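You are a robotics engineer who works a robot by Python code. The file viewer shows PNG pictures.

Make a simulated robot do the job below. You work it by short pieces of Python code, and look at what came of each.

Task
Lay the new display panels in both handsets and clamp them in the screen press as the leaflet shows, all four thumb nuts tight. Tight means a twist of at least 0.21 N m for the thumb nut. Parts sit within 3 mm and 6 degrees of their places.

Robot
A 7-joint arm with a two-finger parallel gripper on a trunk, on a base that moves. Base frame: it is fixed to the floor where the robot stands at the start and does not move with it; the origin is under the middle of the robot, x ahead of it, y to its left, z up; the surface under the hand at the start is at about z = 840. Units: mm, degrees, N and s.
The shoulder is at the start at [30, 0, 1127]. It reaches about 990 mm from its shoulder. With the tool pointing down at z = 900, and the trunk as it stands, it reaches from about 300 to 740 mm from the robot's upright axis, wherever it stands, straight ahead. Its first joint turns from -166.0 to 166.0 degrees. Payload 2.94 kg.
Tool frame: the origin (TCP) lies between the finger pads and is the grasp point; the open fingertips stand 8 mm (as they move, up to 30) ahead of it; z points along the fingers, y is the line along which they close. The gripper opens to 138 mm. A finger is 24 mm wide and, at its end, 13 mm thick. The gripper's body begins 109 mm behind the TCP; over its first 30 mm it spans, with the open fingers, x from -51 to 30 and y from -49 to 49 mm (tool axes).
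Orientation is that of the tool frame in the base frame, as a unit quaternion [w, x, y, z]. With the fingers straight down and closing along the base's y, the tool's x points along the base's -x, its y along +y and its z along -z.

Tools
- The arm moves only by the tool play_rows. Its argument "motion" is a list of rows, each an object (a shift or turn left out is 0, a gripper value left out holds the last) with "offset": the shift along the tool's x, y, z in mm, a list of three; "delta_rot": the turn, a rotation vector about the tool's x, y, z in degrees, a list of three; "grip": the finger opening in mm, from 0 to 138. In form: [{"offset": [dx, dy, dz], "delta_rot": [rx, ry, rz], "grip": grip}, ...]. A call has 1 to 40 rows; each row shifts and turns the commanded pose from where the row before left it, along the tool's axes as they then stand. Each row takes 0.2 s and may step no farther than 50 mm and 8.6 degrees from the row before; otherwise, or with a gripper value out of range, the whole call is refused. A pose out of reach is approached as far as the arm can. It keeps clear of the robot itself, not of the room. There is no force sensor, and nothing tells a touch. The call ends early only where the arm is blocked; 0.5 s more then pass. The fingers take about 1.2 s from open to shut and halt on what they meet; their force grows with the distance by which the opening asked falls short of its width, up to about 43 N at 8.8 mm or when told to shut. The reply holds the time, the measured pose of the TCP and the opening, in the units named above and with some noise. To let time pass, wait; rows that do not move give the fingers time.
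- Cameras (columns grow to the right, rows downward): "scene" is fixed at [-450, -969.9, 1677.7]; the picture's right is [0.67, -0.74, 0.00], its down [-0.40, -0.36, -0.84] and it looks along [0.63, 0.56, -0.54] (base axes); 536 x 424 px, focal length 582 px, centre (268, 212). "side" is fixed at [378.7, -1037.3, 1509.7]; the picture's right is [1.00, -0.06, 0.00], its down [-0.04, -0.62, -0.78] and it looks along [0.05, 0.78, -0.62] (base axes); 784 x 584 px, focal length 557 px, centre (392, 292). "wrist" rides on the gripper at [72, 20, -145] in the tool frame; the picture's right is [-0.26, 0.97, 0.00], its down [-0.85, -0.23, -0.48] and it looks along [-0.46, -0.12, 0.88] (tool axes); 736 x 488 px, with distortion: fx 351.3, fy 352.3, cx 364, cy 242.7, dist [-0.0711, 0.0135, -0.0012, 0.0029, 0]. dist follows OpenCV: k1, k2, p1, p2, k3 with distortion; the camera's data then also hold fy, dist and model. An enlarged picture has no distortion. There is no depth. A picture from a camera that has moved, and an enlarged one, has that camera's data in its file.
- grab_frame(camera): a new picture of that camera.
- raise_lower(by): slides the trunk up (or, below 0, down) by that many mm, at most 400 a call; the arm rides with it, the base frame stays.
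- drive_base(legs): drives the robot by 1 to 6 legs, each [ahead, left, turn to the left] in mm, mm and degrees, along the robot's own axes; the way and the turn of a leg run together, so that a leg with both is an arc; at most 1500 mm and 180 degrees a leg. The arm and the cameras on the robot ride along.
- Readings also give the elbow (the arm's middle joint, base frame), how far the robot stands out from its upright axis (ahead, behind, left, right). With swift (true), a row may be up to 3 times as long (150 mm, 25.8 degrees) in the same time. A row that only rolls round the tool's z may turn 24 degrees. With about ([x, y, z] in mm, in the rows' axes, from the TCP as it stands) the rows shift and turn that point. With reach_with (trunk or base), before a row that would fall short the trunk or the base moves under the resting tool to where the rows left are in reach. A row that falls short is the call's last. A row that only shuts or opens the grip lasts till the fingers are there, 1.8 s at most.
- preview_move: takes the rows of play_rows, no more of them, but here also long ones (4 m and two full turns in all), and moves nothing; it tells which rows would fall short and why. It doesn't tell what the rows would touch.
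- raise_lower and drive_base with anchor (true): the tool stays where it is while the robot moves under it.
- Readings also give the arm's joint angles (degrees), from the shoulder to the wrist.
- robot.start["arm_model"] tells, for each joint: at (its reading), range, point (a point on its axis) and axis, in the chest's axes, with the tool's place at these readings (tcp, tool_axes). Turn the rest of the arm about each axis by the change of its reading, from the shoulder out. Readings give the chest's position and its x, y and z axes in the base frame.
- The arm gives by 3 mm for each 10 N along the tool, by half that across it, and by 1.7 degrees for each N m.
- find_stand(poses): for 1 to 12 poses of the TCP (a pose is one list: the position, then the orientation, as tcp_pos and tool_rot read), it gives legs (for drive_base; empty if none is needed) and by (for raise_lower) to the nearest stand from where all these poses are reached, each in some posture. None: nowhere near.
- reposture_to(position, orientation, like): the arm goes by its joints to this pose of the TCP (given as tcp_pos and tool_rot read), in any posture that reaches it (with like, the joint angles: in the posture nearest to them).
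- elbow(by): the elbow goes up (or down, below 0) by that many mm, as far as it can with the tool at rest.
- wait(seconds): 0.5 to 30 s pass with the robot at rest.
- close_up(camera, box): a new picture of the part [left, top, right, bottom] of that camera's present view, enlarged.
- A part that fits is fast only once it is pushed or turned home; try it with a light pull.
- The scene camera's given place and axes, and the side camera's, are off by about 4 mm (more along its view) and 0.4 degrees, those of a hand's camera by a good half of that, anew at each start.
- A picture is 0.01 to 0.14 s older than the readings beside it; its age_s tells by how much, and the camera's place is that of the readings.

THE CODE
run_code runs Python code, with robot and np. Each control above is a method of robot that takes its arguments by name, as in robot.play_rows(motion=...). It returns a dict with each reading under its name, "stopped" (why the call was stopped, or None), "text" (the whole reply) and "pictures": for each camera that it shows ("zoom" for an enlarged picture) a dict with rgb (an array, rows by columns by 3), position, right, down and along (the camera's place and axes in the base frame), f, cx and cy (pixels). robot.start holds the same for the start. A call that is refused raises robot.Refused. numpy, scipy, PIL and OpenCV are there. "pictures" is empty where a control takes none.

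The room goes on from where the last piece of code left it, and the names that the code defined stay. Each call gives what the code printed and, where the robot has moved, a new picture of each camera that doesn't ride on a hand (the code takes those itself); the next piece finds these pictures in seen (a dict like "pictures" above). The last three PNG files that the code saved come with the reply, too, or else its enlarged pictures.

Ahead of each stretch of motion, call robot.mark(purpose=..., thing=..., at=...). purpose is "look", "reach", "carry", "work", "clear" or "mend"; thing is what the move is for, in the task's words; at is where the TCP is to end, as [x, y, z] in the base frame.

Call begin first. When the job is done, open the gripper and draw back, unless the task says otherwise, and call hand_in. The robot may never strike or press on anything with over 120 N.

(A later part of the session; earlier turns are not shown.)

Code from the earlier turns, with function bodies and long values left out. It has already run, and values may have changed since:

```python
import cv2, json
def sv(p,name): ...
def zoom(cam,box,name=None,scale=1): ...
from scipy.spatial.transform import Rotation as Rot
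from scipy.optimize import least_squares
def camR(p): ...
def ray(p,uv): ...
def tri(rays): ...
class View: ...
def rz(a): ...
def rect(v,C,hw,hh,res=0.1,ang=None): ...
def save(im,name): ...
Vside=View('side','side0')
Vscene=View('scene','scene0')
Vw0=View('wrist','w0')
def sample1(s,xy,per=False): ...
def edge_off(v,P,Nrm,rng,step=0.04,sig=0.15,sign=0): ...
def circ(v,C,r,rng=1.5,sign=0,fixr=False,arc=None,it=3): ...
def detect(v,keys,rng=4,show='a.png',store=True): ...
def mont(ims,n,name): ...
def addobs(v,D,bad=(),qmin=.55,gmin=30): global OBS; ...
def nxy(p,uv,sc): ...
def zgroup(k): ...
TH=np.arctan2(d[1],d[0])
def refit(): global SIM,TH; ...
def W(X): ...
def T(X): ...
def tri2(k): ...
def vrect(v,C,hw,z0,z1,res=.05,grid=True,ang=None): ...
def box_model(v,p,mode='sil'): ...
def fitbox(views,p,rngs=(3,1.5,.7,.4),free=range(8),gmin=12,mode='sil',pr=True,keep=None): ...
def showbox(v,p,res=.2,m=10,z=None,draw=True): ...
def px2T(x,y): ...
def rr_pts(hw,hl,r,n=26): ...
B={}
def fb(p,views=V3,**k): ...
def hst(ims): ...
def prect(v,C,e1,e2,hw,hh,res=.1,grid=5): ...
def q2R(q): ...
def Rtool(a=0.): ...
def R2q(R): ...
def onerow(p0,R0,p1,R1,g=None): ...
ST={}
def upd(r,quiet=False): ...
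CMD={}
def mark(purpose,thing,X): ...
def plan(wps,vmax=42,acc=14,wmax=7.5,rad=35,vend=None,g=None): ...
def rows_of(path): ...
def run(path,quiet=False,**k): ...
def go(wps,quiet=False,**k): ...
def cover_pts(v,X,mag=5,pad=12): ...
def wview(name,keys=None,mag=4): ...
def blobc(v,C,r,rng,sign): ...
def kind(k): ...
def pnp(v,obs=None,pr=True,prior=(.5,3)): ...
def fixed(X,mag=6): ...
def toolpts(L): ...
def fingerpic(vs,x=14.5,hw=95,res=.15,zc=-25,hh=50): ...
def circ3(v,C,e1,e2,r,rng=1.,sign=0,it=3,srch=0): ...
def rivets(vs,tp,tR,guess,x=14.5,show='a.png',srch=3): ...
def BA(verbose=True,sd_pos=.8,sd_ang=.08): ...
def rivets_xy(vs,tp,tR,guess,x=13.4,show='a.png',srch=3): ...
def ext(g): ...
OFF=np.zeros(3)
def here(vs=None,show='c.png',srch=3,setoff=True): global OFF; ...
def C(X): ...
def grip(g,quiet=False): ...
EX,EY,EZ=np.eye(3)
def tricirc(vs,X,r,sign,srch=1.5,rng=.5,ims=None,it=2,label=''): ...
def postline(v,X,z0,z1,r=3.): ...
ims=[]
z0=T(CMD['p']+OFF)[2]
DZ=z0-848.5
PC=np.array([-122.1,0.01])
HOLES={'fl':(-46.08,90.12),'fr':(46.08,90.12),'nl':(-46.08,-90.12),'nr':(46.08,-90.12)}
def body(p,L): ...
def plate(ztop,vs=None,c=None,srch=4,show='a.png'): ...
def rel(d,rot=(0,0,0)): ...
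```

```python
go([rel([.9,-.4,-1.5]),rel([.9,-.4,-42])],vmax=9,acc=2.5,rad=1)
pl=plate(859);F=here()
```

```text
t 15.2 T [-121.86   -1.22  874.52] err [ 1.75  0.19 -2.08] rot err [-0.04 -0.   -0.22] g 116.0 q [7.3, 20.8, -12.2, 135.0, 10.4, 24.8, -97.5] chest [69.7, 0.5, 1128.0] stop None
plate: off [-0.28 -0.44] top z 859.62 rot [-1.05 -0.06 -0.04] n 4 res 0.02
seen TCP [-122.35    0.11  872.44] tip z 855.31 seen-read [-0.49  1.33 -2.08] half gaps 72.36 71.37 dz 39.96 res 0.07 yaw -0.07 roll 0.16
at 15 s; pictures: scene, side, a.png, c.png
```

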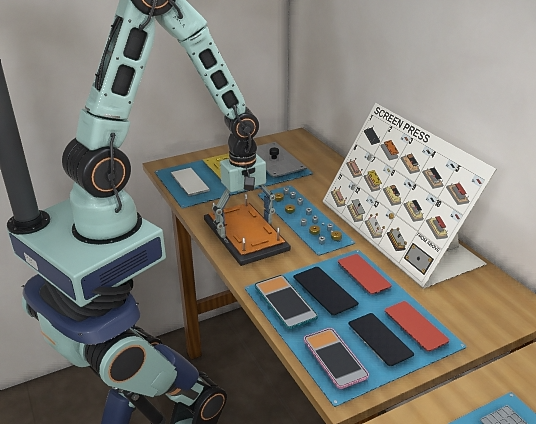

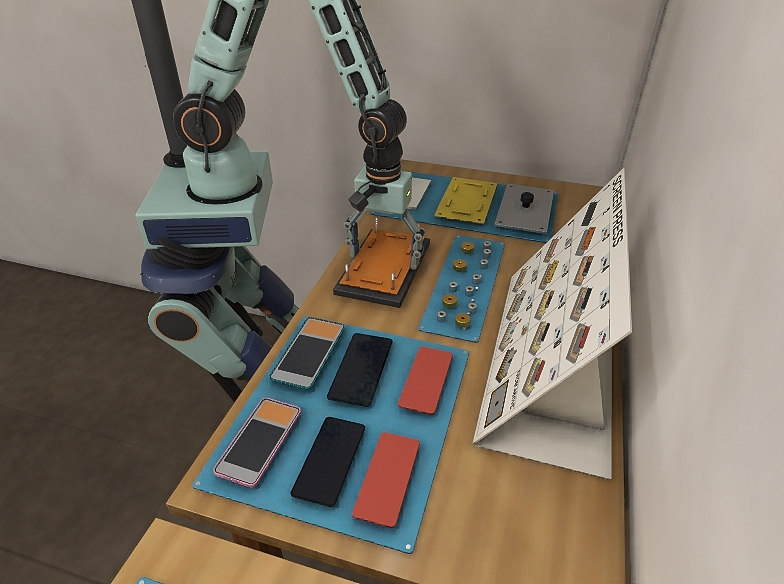

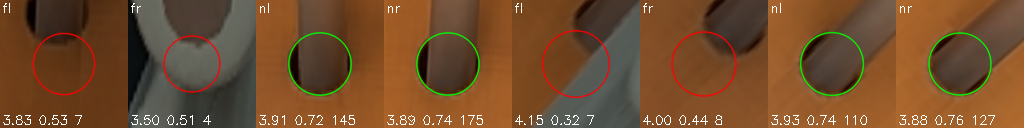

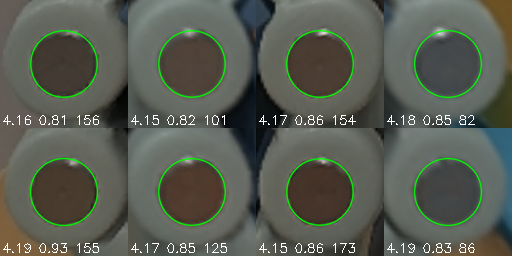

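```python
go([rel([0,0,-2.0])],vmax=3,acc=2)
mark('clear','orange tray',W([*PC,930]))
grip(126)
mark('reach','teal handset',W([-164.26,-285.4,876]))
go([(C([*PC,935]),),(C([-150,-150,950]),Rtool(),100),(C([-164.26,-285.4,935]),None,86),(C([-164.26,-285.4,892]),)],vmax=38,acc=11,rad=35)
F=here()
F2=fixed(W([[PC[0]+a,PC[1]+b,z] for a in(-60,60) for b in(-104,104) for z in(853,898)]))
B['or1']=fitbox(F2,[*PC,0,58,102,.5,855.8,852.8],rngs=(1.5,.7,.4),free=[0,1,2,6])
save(hst([showbox(v,B['or1'],.25,10) for v in F2]),'a.png')
```

```text
t 16.0 T [-121.77   -0.87  873.12] err [ 1.83  0.54 -1.48] rot err [ 0.03  0.09 -0.22] g 116.0 q [7.5, 21.3, -12.0, 134.8, 10.6, 24.6, -97.6] chest [69.5, 0.5, 1128.1] stop None
t 16.6 T [-121.9    -0.81  873.02] err [ 1.7   0.6  -1.58] rot err [ 0.03  0.09 -0.22] g 125.9 q [7.4, 21.3, -12.1, 134.8, 10.5, 24.6, -97.6] chest [69.5, 0.5, 1128.1] stop None
t 19.7 T [-166.6  -285.15  894.76] err [-1.08  1.76 -1.4 ] rot err [ 0.29  0.22 -0.17] g 85.9 q [43.1, 26.3, -23.7, 122.2, 17.9, 35.0, -148.7] chest [69.5, 0.5, 1128.5] stop None
seen TCP [-164.83 -284.81  891.9 ] tip z 866.58 seen-read [ 1.77  0.35 -2.85] half gaps 57.76 56.77 dz 40.00 res 0.09 yaw -0.17 roll -0.24
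[-121.9     0.57   -0.02   58.    102.      0.5   855.35  852.8 ] inl 0.75 n 284
at 20 s; pictures: scene, side, c.png, a.png
```

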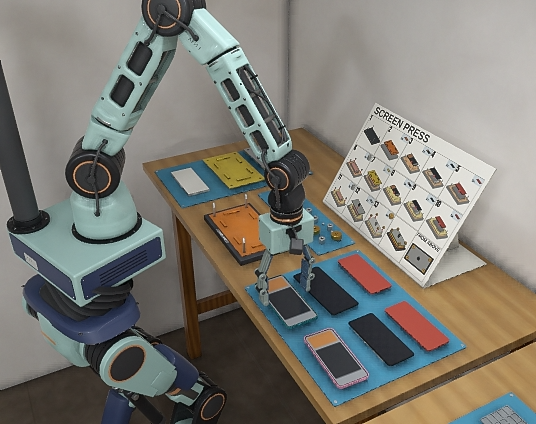

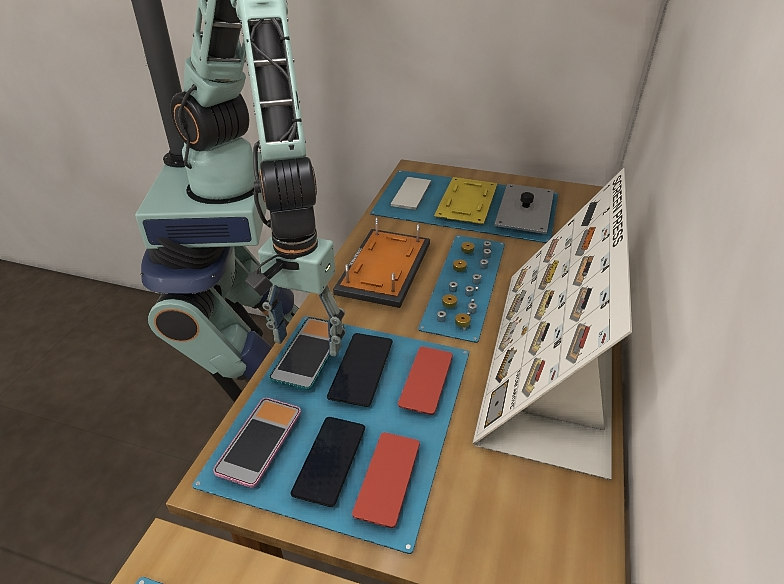

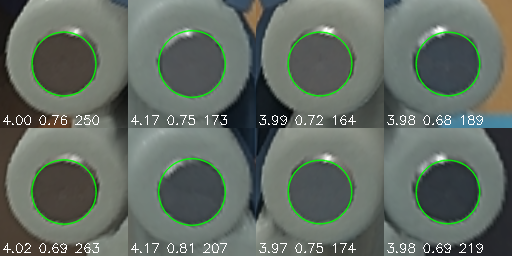

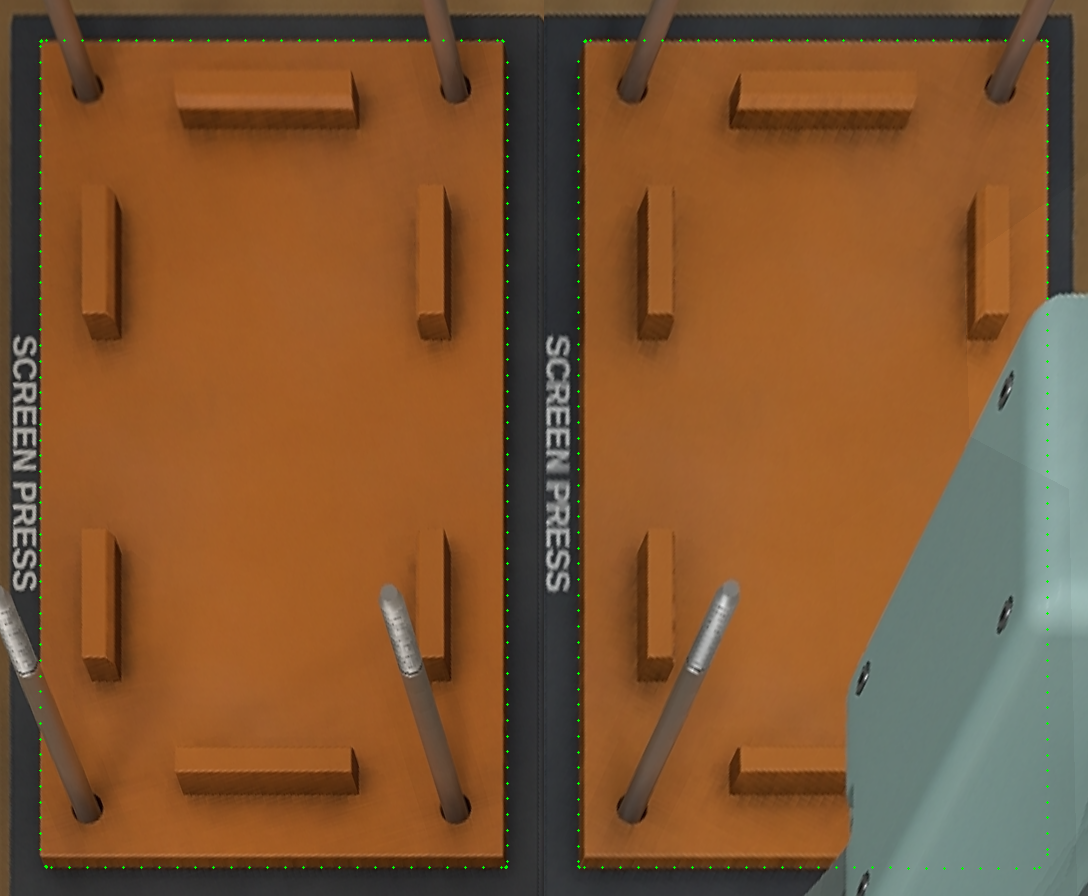

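```python
for k in('pink','panB','padB','panA','padA'):
    b=B[k];print(k,robot.preview_move(motion=[onerow(CMD['p'],CMD['R'],C([b[0],b[1],875]),Rtool(b[2]))])['text'])
Vw3=View('wrist','w3');Vw3.cover(W([[-164.26+a,-285.4+b,855] for a in(-40,40) for b in(-80,80)]),3)
obs=[]
b=B['tealin']
def pnp_edges(v,boxes,rngs=(2,.8,.4),mode='top'):
    for rng in rngs:
        data=[]
        for b in boxes:
            P,N,_=box_model(v,b,mode);o,g=edge_off(v,P,N,rng,sig=.15);k=g>40;data.append((P[k],N[k],v.proj(P+o[:,None]*N)[k]))
        P,N,xy=[np.concatenate(a) for a in zip(*data)]
        def f(d):
            R,c=v.pose(None,d);dd=np.c_[xy,np.ones(len(xy))]@R;Q=c+dd*((P[:,2]-c[2])/dd[:,2])[:,None]
            return np.r_[((Q-P)*N).sum(1),d/np.r_[[np.radians(.3)]*3,3,3,3]*.1]
        s=least_squares(f,v.d,loss='cauchy',f_scale=max(.08,rng/5),x_scale='jac');v.d=s.x
    print('inl',np.mean(np.abs(s.fun)<.15),len(s.fun),np.degrees(v.d[:3]),rz(TH).T@v.R0.T@v.d[3:])
pnp_edges(Vw3,[B['tealbat']],(3,1,.4));pnp_edges(Vw3,[B['tealbat'],B['tealin']],(.5,.3))
R,c=Vw3.pose();print('cam in seen tool',ST['R'].T@(c-CMD['p']-OFF))
ims=[prect(v,W([-164.26+sx*36,-285.4+sy*72,854.6]),rz(TH)[:,0],rz(TH)[:,1],7,9,.04,1) for v in (Vw3,Vw0,Vscene) for sx,sy in[(-1,-.9),(1,-.9)]];mont(ims,4,'a.png');sv(Vw3.full,'b.png')
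```

```text
pink every row is in reach
panB every row is in reach
padB every row is in reach
panA every row is in reach
padA every row is in reach
inl 0.8181818181818182 143 [-4.92  0.41  0.66] [ -1.12 -13.33 -12.17]
inl 0.8014981273408239 267 [-6.04  0.34  0.78] [ -2.31 -16.04 -15.15]
cam in seen tool [  91.97   18.9  -133.32]
at 20 s; pictures: scene, side, a.png, b.png
```

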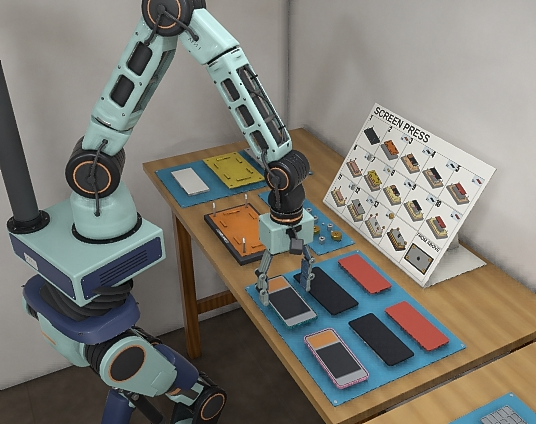

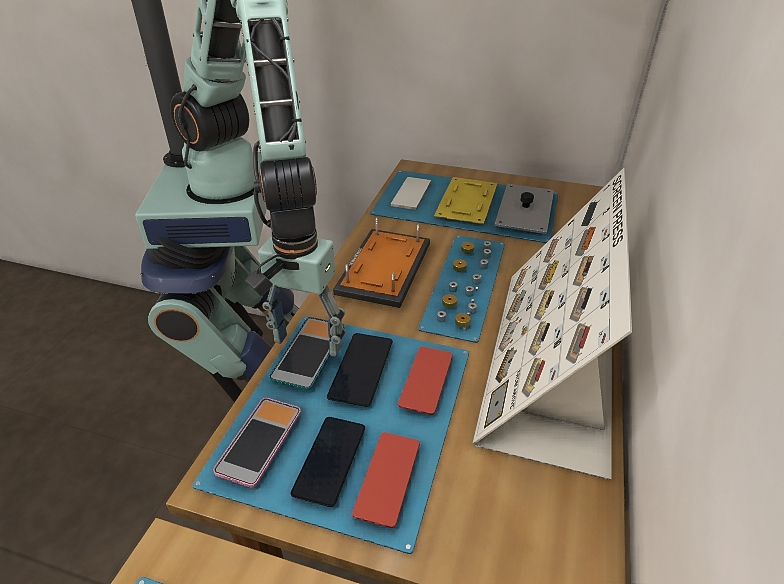

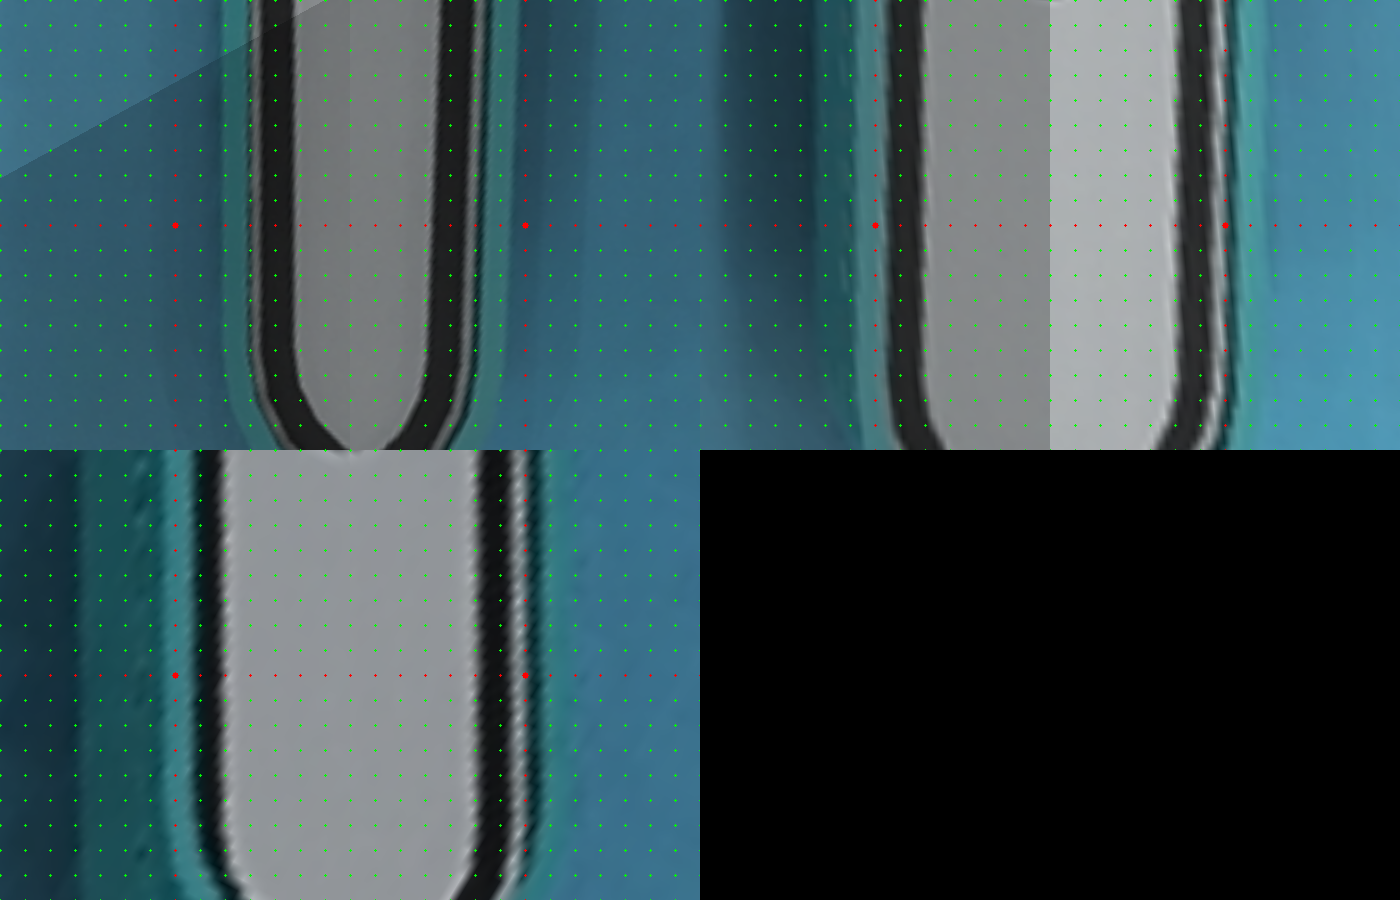

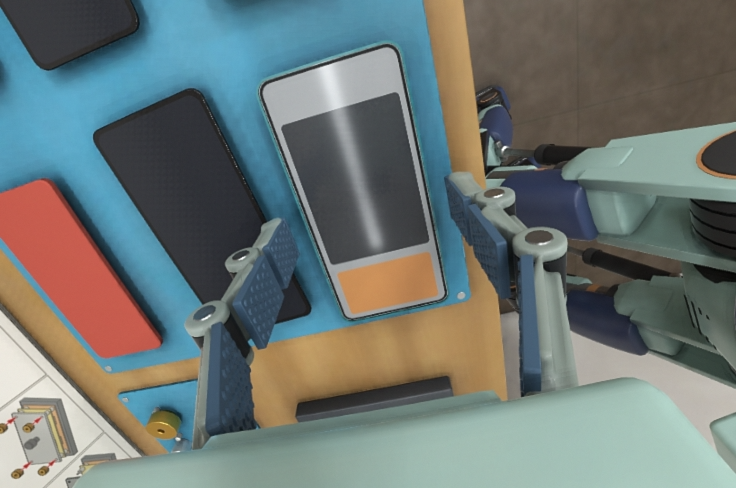

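```python
CMD['R']=Rot.from_rotvec(rz(TH)@np.radians([.12,.18,-.2])).as_matrix()@CMD['R']
go([(C([-164.26,-285.4,849.5+ext(74)]),Rtool())],vmax=8,acc=4)
grip(68)
F=here()
def hold_fit(name,guess,vs,**k):
    pass
z0=T(CMD['p']+OFF)[2];DZ=z0-848.6;print(DZ)
save(np.vstack([prect(v,W([-164.26,-285.4-12,860]),rz(TH)[:,0],[0,0,1],65,22,.1) for v in F]),'a.png')
```

```text
t 20.7 T [-163.72 -285.99  879.43] err [ 1.23  1.51 -1.6 ] rot err [ 0.13  0.19 -0.17] g 85.9 q [44.2, 28.4, -22.3, 122.2, 19.2, 33.0, -149.7] chest [69.6, 0.4, 1128.5] stop None
t 21.5 T [-163.39 -286.3   879.93] err [ 1.56  1.21 -1.1 ] rot err [-0.07 -0.09 -0.17] g 73.8 q [44.3, 28.1, -22.2, 122.5, 19.4, 32.5, -149.9] chest [69.5, 0.6, 1128.5] stop None
seen TCP [-162.98 -285.69  877.27] tip z 849.98 seen-read [ 0.41  0.61 -2.66] half gaps 51.62 50.64 dz 40.04 res 0.05 yaw -0.08 roll 0.13
28.671086400267995
at 22 s; pictures: scene, side, c.png, a.png
```

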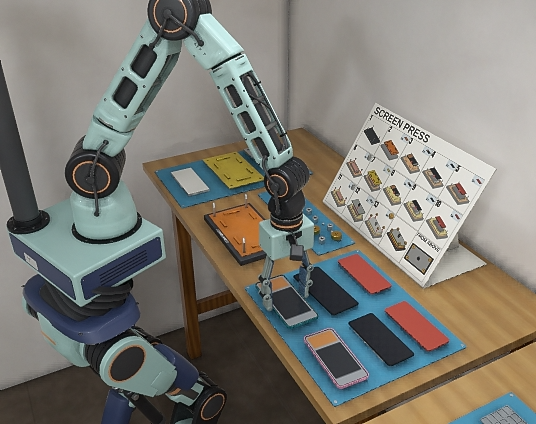

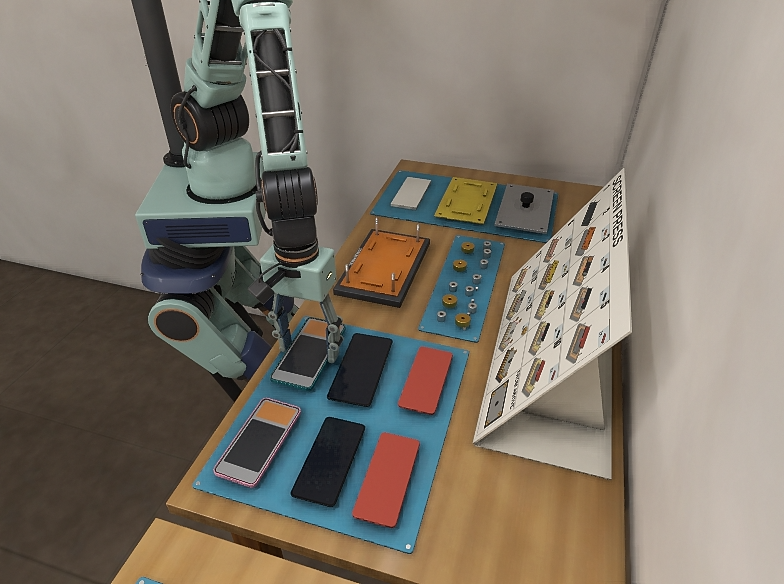

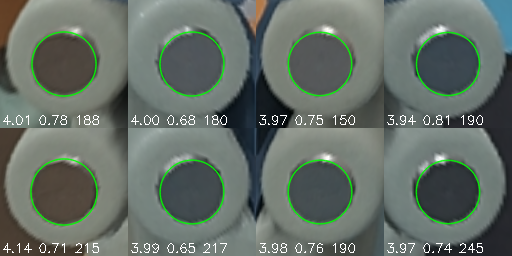

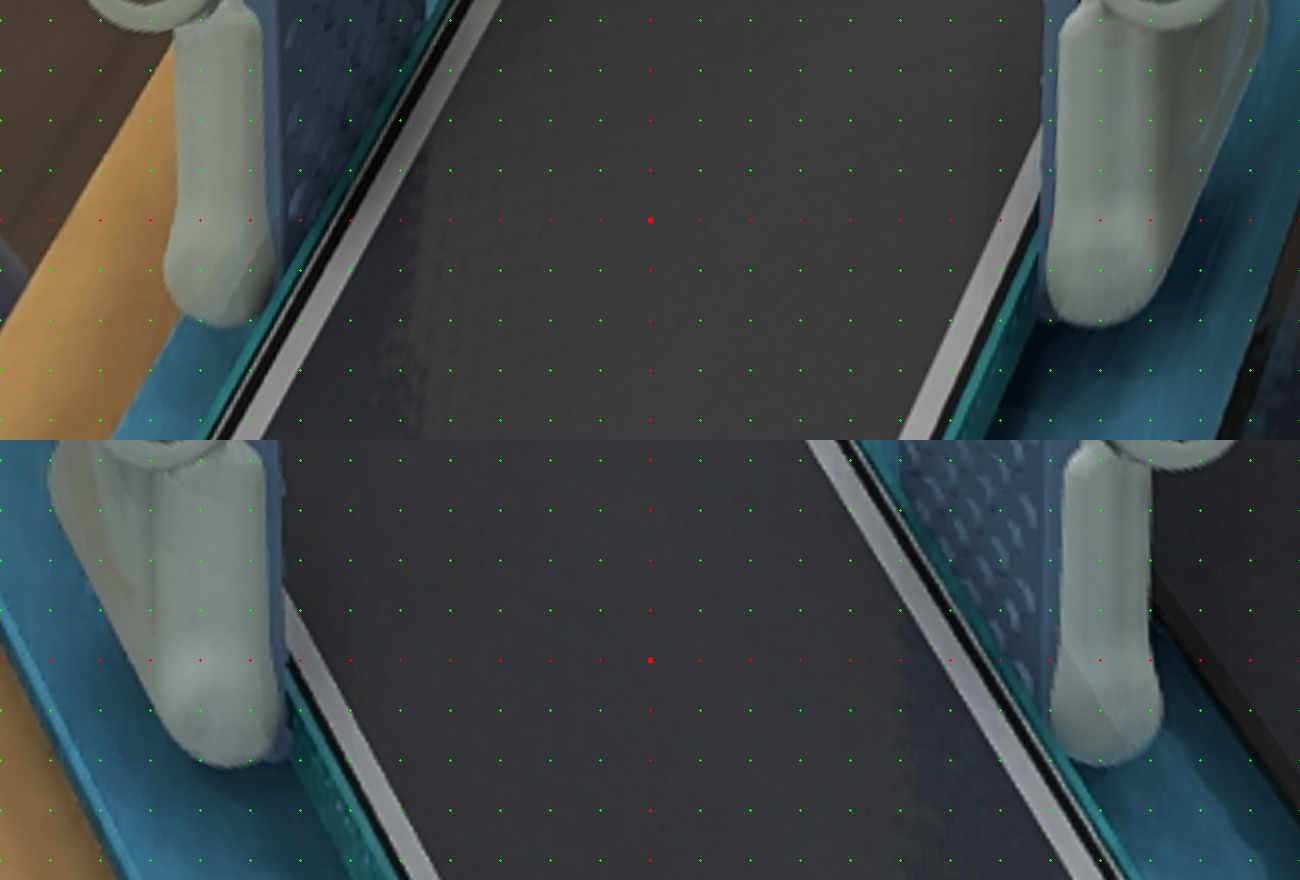

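```python
Vl=View('scene','leaf');Vl.coverbox([320,98,500,292],6)
src=np.float32([[0,0],[1500,0],[1500,1060],[0,1060]]);dst=np.float32([[376,103],[496.5,168],[425,287],[324,201]])
H=cv2.getPerspectiveTransform(src,dst);g=np.stack(np.meshgrid(np.arange(1500.),np.arange(1060.)),-1).astype(np.float32)
uv=cv2.perspectiveTransform(g,H);save(np.clip(Vl.sample((uv-[268,212])/582.),0,255).astype(np.uint8),'a.png')
```

```text
at 22 s; pictures: a.png
```

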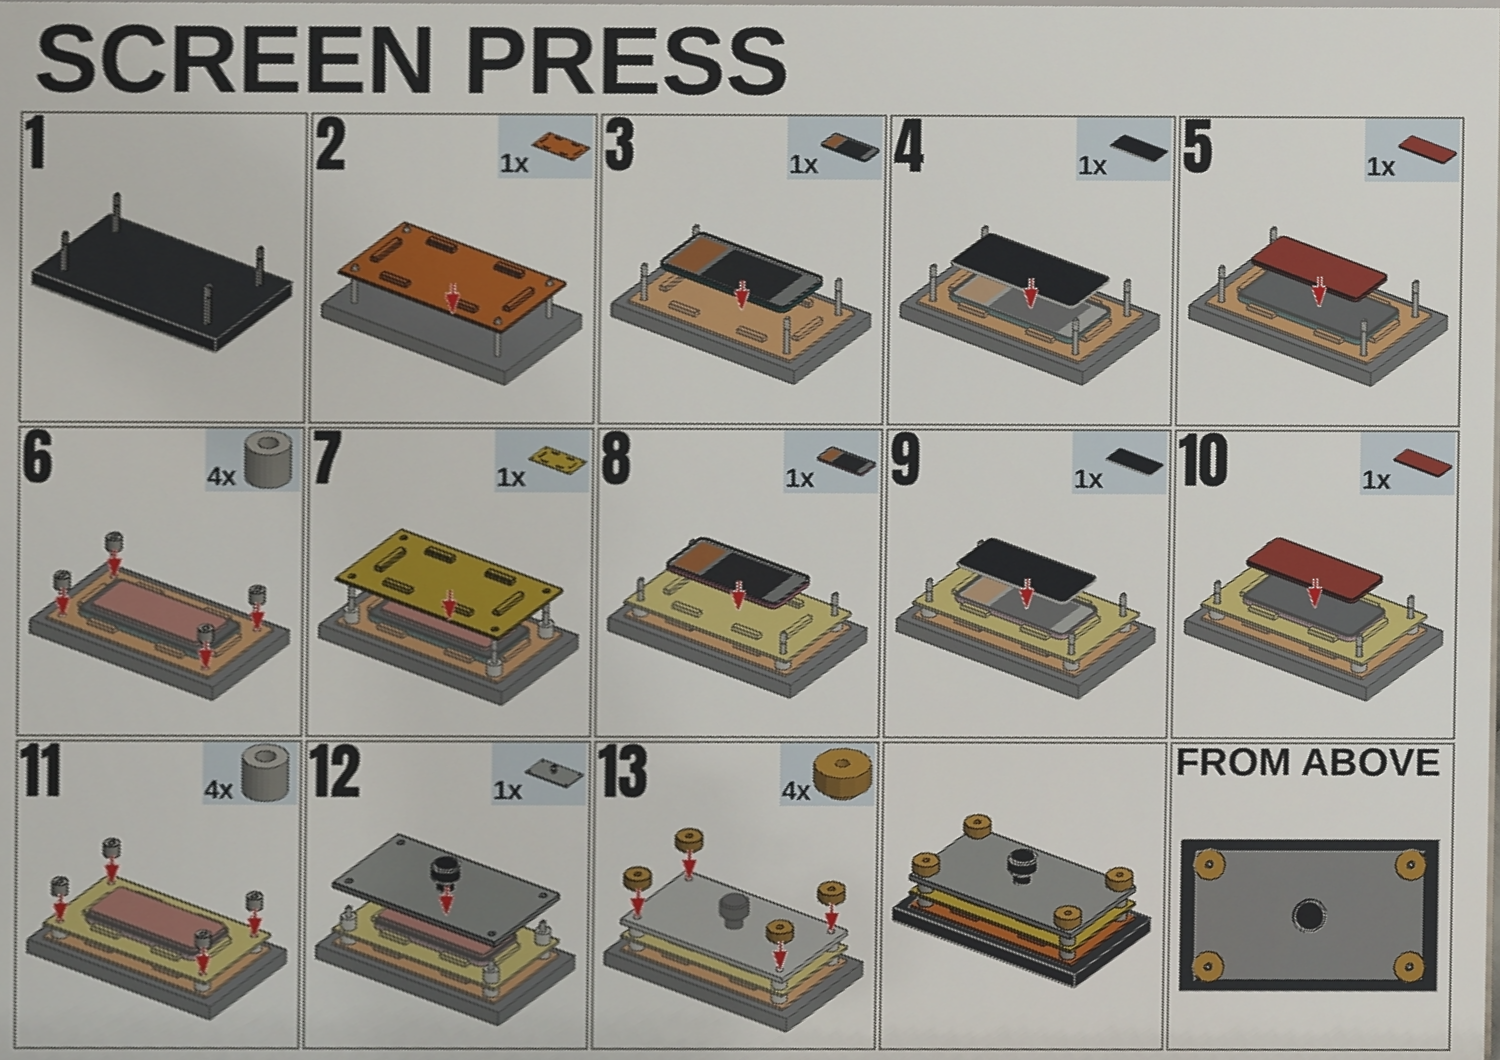

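```python
B['or1']=fitbox(F2,[*PC,0,58.08,102.15,.5,855.8,852.8],rngs=(1.,.5,.3),free=[0,1,2],mode='top')
NC=B['or1'][:2]
mark('carry','teal handset',W([*NC,855.8+DZ]))
p0=T(CMD['p']+OFF)
go([(C([p0[0],p0[1],912+DZ]),),(C([*NC,914+DZ]),),(C([*NC,865+DZ]),)],vmax=34,acc=10,rad=28)
def press_views(z0=855,z1=880,hw=45,hl=85): return fixed(W([[PC[0]+a,PC[1]+b,z] for a in(-hw,hw) for b in(-hl,hl) for z in(z0,z1)]))
def rr6(vs,p,shapes,rngs=(1.5,.7,.35),gmin=25,free=range(6),sign=None,pr=True,keep=None):
    """rigid fit. shapes: (cx,cy,hw,hl,r,z,zb or None,sign) in the body's frame"""
    p=np.array(p,float);free=list(free)
    for rng in rngs:
        data=[]
        for v in vs:
            for cx,cy,hw,hl,r,z,zb,sg in shapes:
                L,N=rr_pts(hw,hl,r);L=L+[cx,cy,z];Nw=N@Rot.from_rotvec(np.radians(p[3:])).as_matrix().T@rz(TH).T
                face=((v.pose()[1]-body(p,L))*Nw).sum(1)>0
                if zb is not None: L[face,2]=zb
                P=body(p,L);o,g=edge_off(v,P,Nw,rng,sig=.18,sign=sg);k=g>gmin
                if keep is not None: k&=keep(v,L,N,face)
                R,c=v.pose();d=np.c_[v.proj(P+o[:,None]*Nw),np.ones(len(P))]@R;data.append((L[k],Nw[k],d[k],np.tile(c,(k.sum(),1))))
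        L,Nw,d,c=[np.concatenate(a) for a in zip(*data)]
        def f(x):
            q=p.copy();q[free]=x;P=body(q,L);Q=c+d*((P[:,2]-c[:,2])/d[:,2])[:,None];return np.r_[((Q-P)*Nw).sum(1),(x-p[free])*.03]
        s=least_squares(f,p[free],loss='cauchy',f_scale=max(.08,rng/6));p[free]=s.x
    if pr: print('pose',p,'inl %.2f n %d'%(np.mean(np.abs(s.fun)<.2),len(s.fun)))
    return p
def show6(v,p,shapes,res=.2,m=8):
    hw=max(s[2] for s in shapes)+m;hh=max(s[3] for s in shapes)+m;Cc=W(p[:3]);im=np.ascontiguousarray(rect(v,Cc,hw,hh,res))
    for cx,cy,a,b,r,z,zb,sg in shapes:
        L,N=rr_pts(a,b,r);L=L+[cx,cy,z]
        if zb is not None: L[((v.pose()[1]-body(p,L))*(N@rz(TH).T)).sum(1)>0,2]=zb
        for X in body(p,L):
            q=rz(TH).T@(v.onz(v.proj(X),Cc[2])-Cc);cv2.circle(im,(int((q[0]+hw)/res),int((hh-q[1])/res)),1,(0,255,0),-1)
    return im
SH={'teal':[(-.08,-11.93,31.13,43.66,1.5,0,None,1),(0,0,34.1,76.17,5.4,0,None,-1)],'pink':[(-.08,-10.61,27.79,38.63,1.5,0,None,1),(0,0,30.1,67.14,5.38,0,None,-1)]}
F=press_views(865,925,60);here(F)
s0=T(CMD['p']+OFF);ph=rr6(F,[s0[0],s0[1],s0[2]-DZ+6,0,0,0],SH['teal']);print('to go',NC-ph[:2])
save(hst([show6(v,ph,SH['teal']) for v in F]),'a.png')
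```

```text
[-121.95   -0.26    0.01   58.08  102.15    0.5   855.8   852.8 ] inl 0.73 n 282
t 25.1 T [-124.85   -0.96  894.76] err [-0.93  1.13 -2.68] rot err [-0.07 -0.09 -0.17] g 73.8 q [4.7, 17.8, -14.9, 134.8, 9.5, 28.2, -96.6] chest [69.6, 0.5, 1128.6] stop None
seen TCP [-123.68    0.47  892.72] tip z 865.45 seen-read [ 1.17  1.43 -2.03] half gaps 51.63 50.64 dz 40.00 res 0.05 yaw -0.03 roll 0.05
pose [-123.71    0.54  870.      0.05    0.19   -0.02] inl 0.93 n 588
to go [ 1.76 -0.8 ]
at 25 s; pictures: scene, side, c.png, a.png
```

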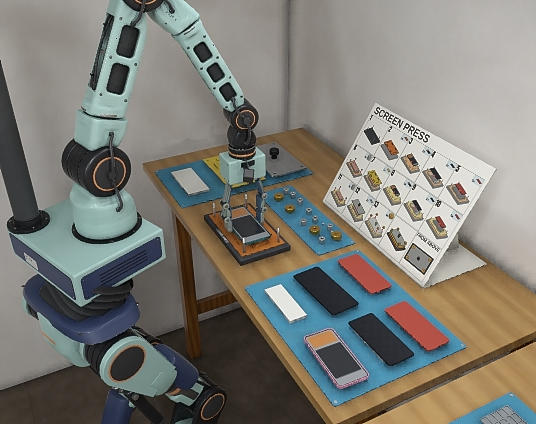

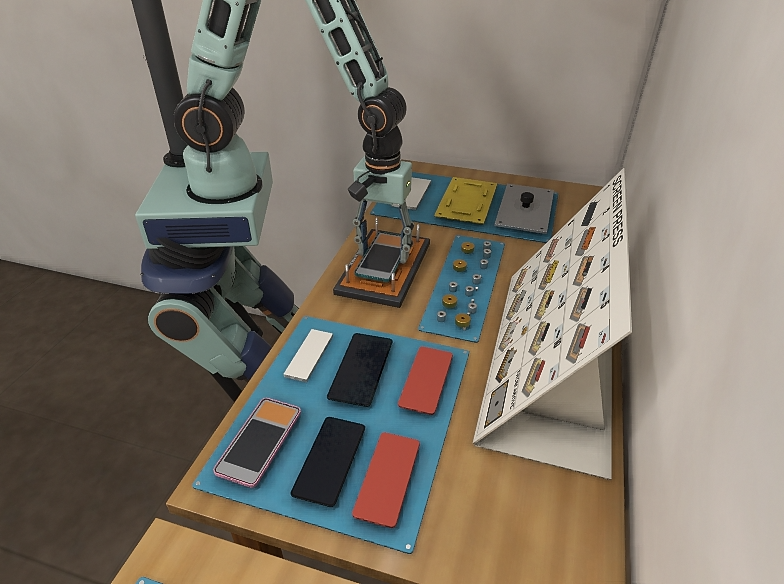

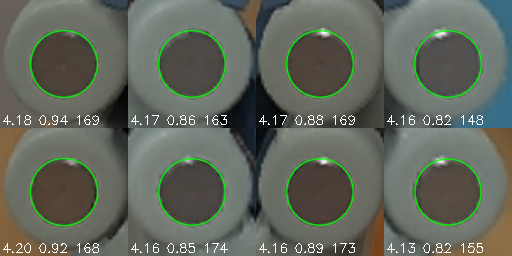

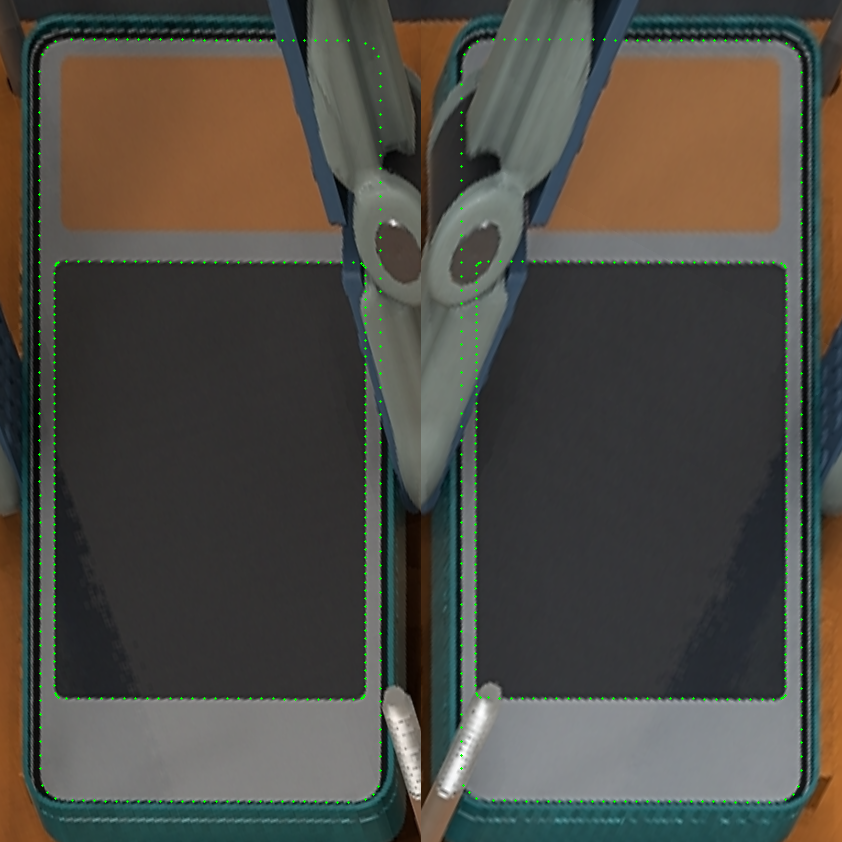

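```python
go([rel([*(NC-ph[:2]),-2.8])],vmax=4,acc=3)
F=press_views(865,870,40);ph=rr6(F,[*NC,867.2,0,0,0],SH['teal']);e=NC-ph[:2];print('to go',e)
if np.abs(e).max()<1.2:
    go([rel([*e,-1.2]),rel([*e,861.8-ph[2]-.2])],vmax=3,acc=2,rad=1)
    F=press_views(860,864,40);ph=rr6(F,[*NC,861.8,0,0,0],SH['teal'])
```

```text
t 26.0 T [-122.89   -0.75  893.15] err [-0.73  2.13 -1.48] rot err [-0.07 -0.09 -0.17] g 73.8 q [5.1, 18.4, -14.7, 134.4, 9.8, 28.0, -97.0] chest [69.6, 0.4, 1128.6] stop None
pose [-121.38   -0.14  867.57    0.07    0.2    -0.03] inl 0.90 n 588
to go [-0.57 -0.12]
t 27.3 T [-122.24   -2.76  887.14] err [ 0.48  0.25 -1.51] rot err [-0.07 -0.09 -0.17] g 73.8 q [5.6, 19.3, -14.3, 134.6, 10.2, 27.0, -97.6] chest [69.6, 0.5, 1128.6] stop None
pose [-121.36   -1.15  861.91    0.05    0.18   -0.02] inl 0.86 n 588
at 27 s; pictures: scene, side, 272_zoom.png, 276_zoom.png, 277_zoom.png
```

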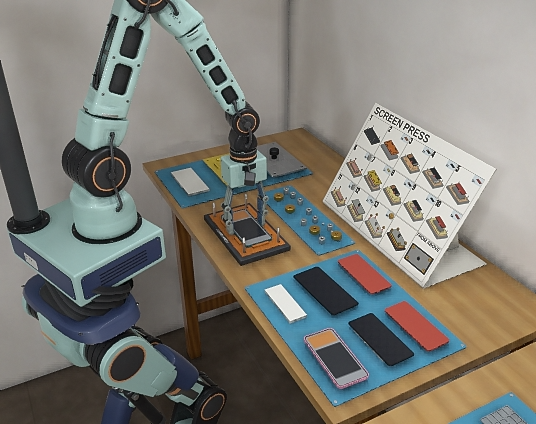

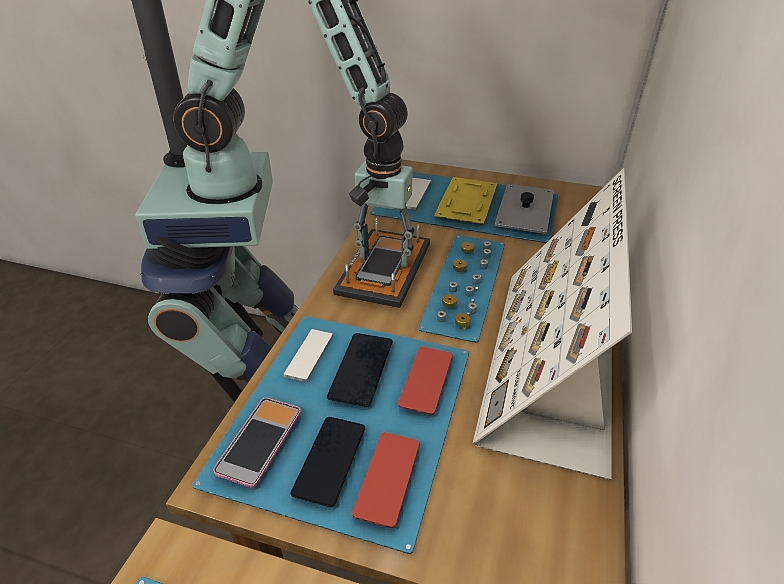

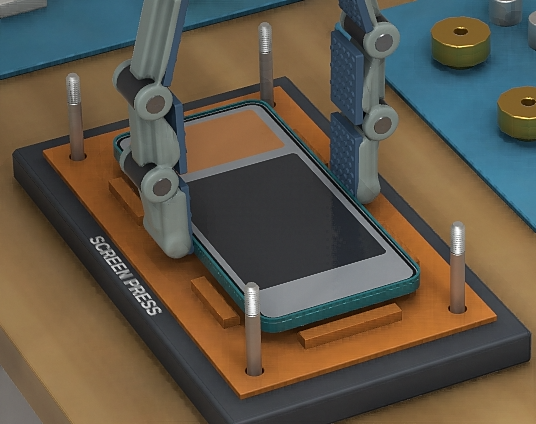

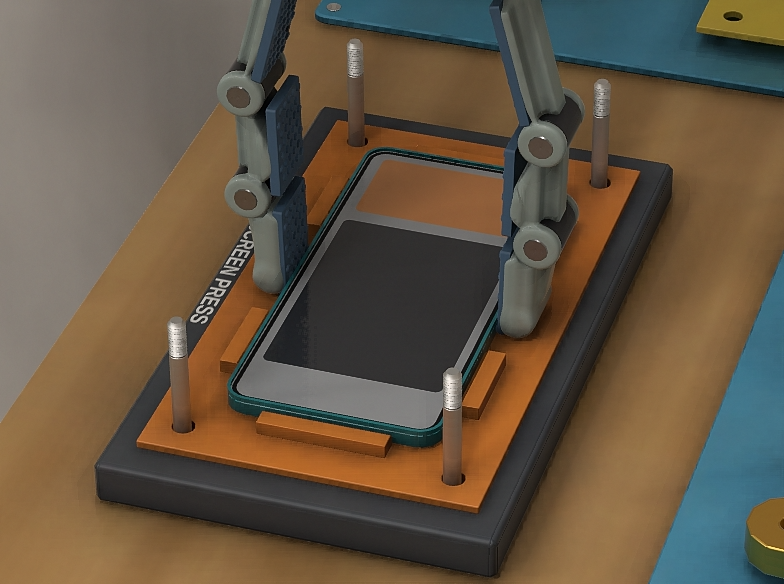

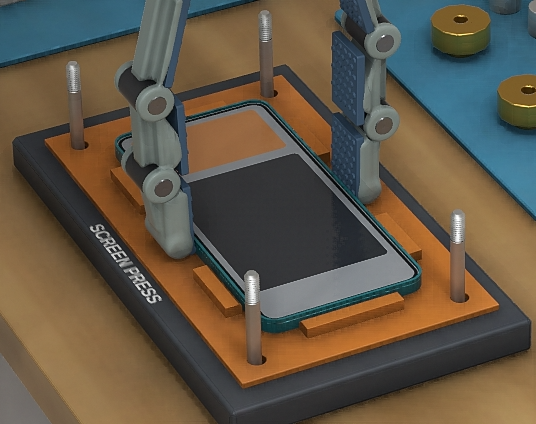

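```python
here(F)
mark('clear','teal handset',W([*NC,940]))
grip(84)
b=B['panA'];mark('reach','large display panel',W([b[0],b[1],875]))
p0=T(CMD['p']+OFF)
go([(C([p0[0],p0[1],945]),),(C([b[0],b[1],945]),Rtool(b[2])),(C([b[0],b[1],884]),)],vmax=38,acc=11,rad=30)
F=here()
F2=press_views(860,864,40);ph=rr6(F2,ph,SH['teal']);HP=ph.copy()
```

```text
seen TCP [-121.33   -1.19  884.58] tip z 857.35 seen-read [ 0.91  1.57 -2.56] half gaps 51.62 50.64 dz 39.92 res 0.08 yaw -0.04 roll 0.08
t 27.8 T [-122.08   -2.91  887.64] err [ 0.65  0.1  -1.01] rot err [-0.07 -0.09 -0.17] g 83.3 q [5.7, 19.3, -14.3, 134.5, 10.2, 27.1, -97.6] chest [69.5, 0.5, 1128.6] stop None
t 31.1 T [ -70.16 -293.19  886.14] err [-0.56  0.69 -1.93] rot err [ 0.03 -0.16  0.01] g 83.3 q [41.7, 35.1, -18.6, 106.7, 16.6, 40.7, -143.0] chest [69.6, 0.5, 1128.0] stop None
seen TCP [ -68.84 -291.77  883.71] tip z 858.01 seen-read [ 1.31  1.41 -2.43] half gaps 56.55 55.54 dz 39.92 res 0.10 yaw 3.73 roll 0.19
pose [-121.22   -1.04  861.59   -0.     -0.02   -0.06] inl 0.92 n 498
at 31 s; pictures: scene, side, c.png
```

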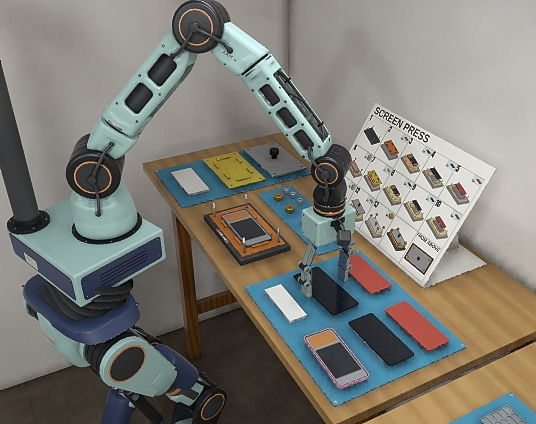

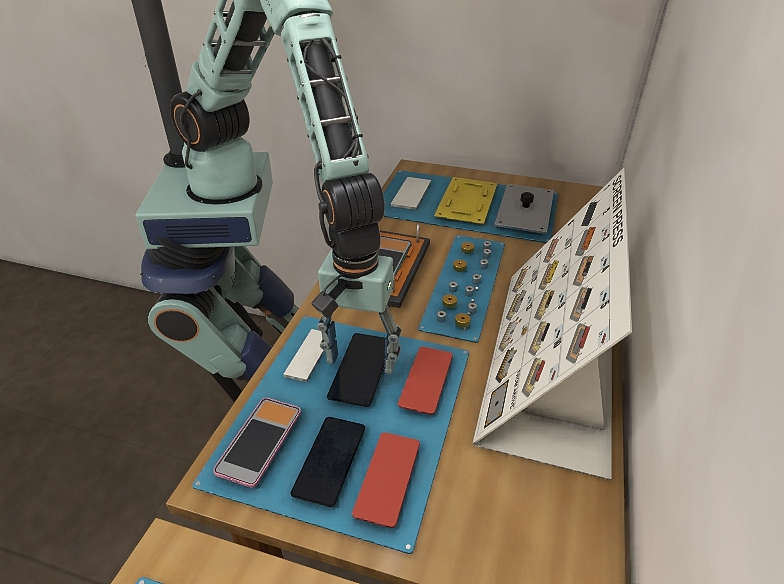

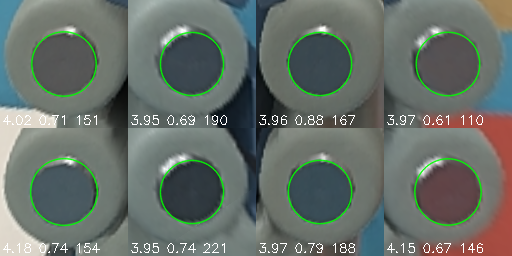

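```python
go([(C([b[0],b[1],847.0+ext(71)]),)],vmax=5,acc=3)
F=here();print('tip when shut on panel',T(CMD['p']+OFF)[2]-ext(71))
def tippic(F,cx,cy,z,a=0,hw=55): 
    R=rz(TH+np.radians(a));return np.vstack([prect(v,W([cx,cy,z])-12*R[:,1],R[:,0],[0,0,1],hw,14,hw/650) for v in F])
save(tippic(F,b[0],b[1],850,b[2]),'a.png')
```

```text
t 32.2 T [ -67.6  -292.01  876.63] err [ 1.35  2.14 -2.42] rot err [ 0.03 -0.16  0.01] g 83.3 q [42.0, 36.3, -18.1, 106.6, 17.0, 39.6, -143.1] chest [69.6, 0.5, 1128.0] stop None
seen TCP [ -67.07 -291.58  874.2 ] tip z 848.44 seen-read [ 0.54  0.43 -2.42] half gaps 56.55 55.57 dz 40.04 res 0.14 yaw 3.66 roll 0.22
tip when shut on panel 846.5170179935382
at 32 s; pictures: scene, side, c.png, a.png
```

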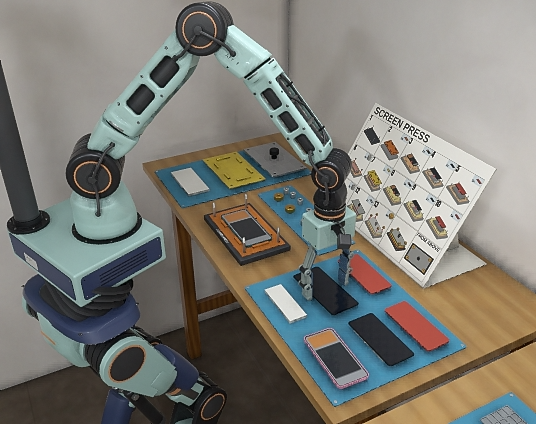

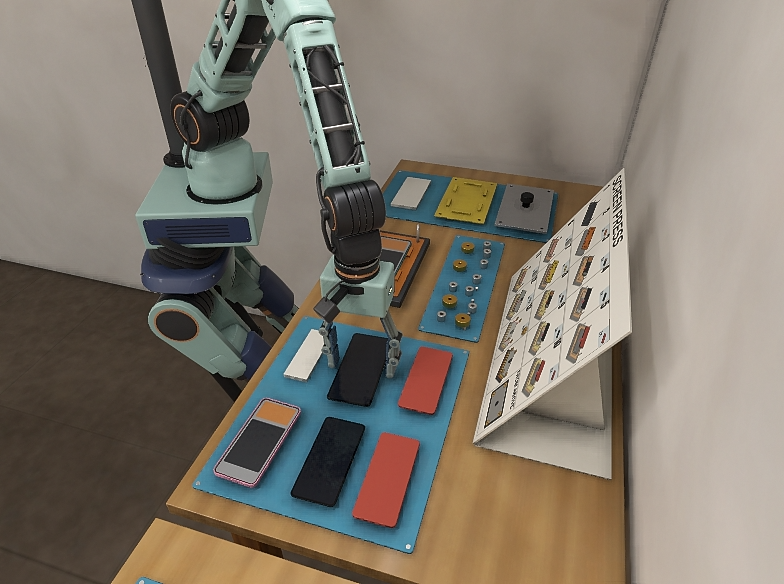

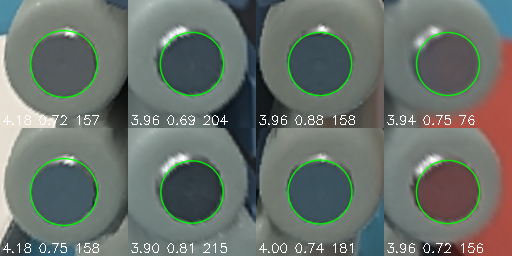

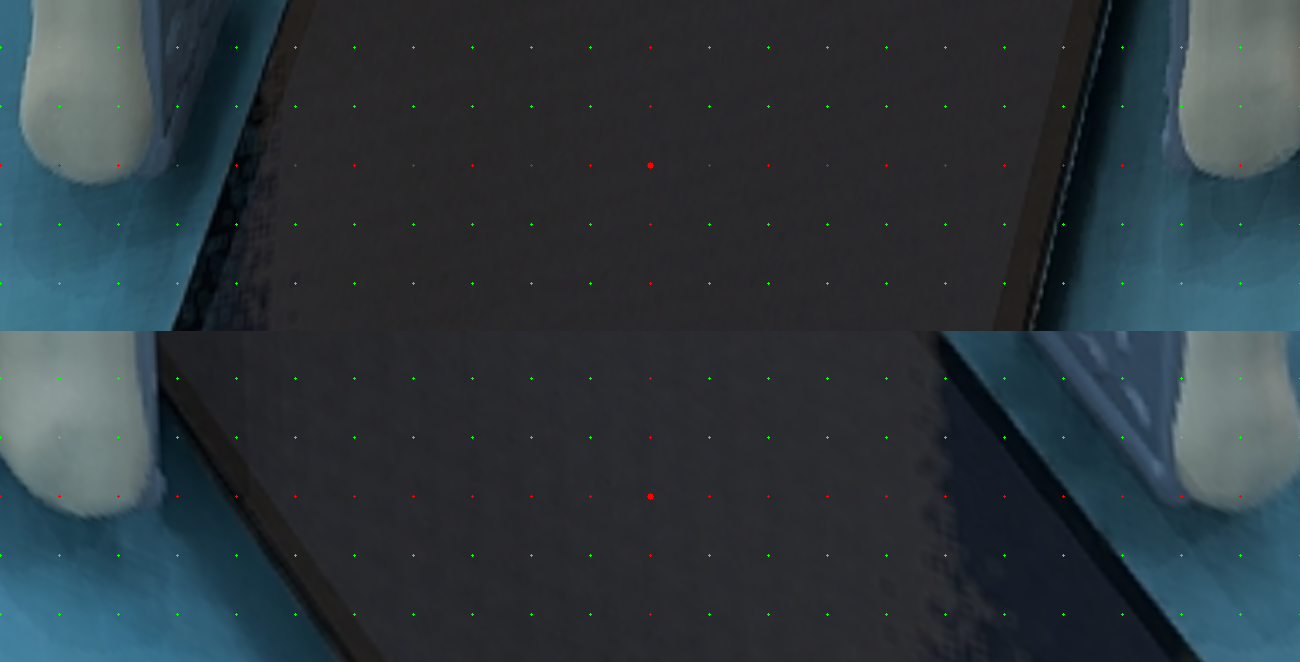

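```python
grip(67)
F=here()
p0=T(CMD['p']+OFF);DZ=p0[2]-850.35;TIPD=850.35-(p0[2]-ext(ST['g']));print('DZ',DZ,'tip below the top',TIPD)
SH['panA']=[(0,0,35.49,77.55,6.77,0,-1.25,1)];SH['panB']=[(0,0,31.55,68.57,6.82,0,-1.2,1)]
assert 69<ST['g']<72.5
mark('carry','large display panel',W([*HP[:2],866.5+DZ]))
go([(C([p0[0],p0[1],915+DZ]),),(C([*HP[:2],917+DZ]),Rtool(HP[5])),(C([*HP[:2],875+DZ]),)],vmax=34,acc=10,rad=28)
F=press_views(865,930,60);here(F)
s0=T(CMD['p']+OFF);pp=rr6(F,[s0[0],s0[1],s0[2]-DZ,0,0,0],SH['panA'],gmin=15)
save(hst([show6(v,pp,SH['panA'],.16) for v in F]),'a.png')
```

```text
t 33.4 T [ -67.84 -292.53  876.73] err [ 1.12  1.63 -2.32] rot err [ 0.03 -0.16  0.01] g 70.8 q [42.0, 36.3, -18.1, 106.5, 17.0, 39.6, -143.1] chest [69.5, 0.5, 1128.0] stop None
seen TCP [ -67.21 -292.    874.31] tip z 846.56 seen-read [ 0.62  0.53 -2.41] half gaps 49.95 48.97 dz 40.10 res 0.13 yaw 3.66 roll 0.20
DZ 23.96051200874524 tip below the top 3.751654549414752
t 37.0 T [-121.76   -2.04  899.86] err [ 1.2   1.15 -3.83] rot err [ 0.41 -0.01  0.21] g 70.8 q [3.9, 17.1, -16.3, 134.1, 10.1, 29.9, -97.8] chest [69.5, 0.4, 1127.9] stop None
seen TCP [-121.48   -0.73  899.2 ] tip z 871.41 seen-read [ 0.28  1.31 -0.66] half gaps 49.97 48.99 dz 39.99 res 0.07 yaw 0.15 roll -0.08
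pose [-121.59   -0.4   875.17    0.28    0.06    0.1 ] inl 0.70 n 250
at 37 s; pictures: scene, side, c.png, a.png
```

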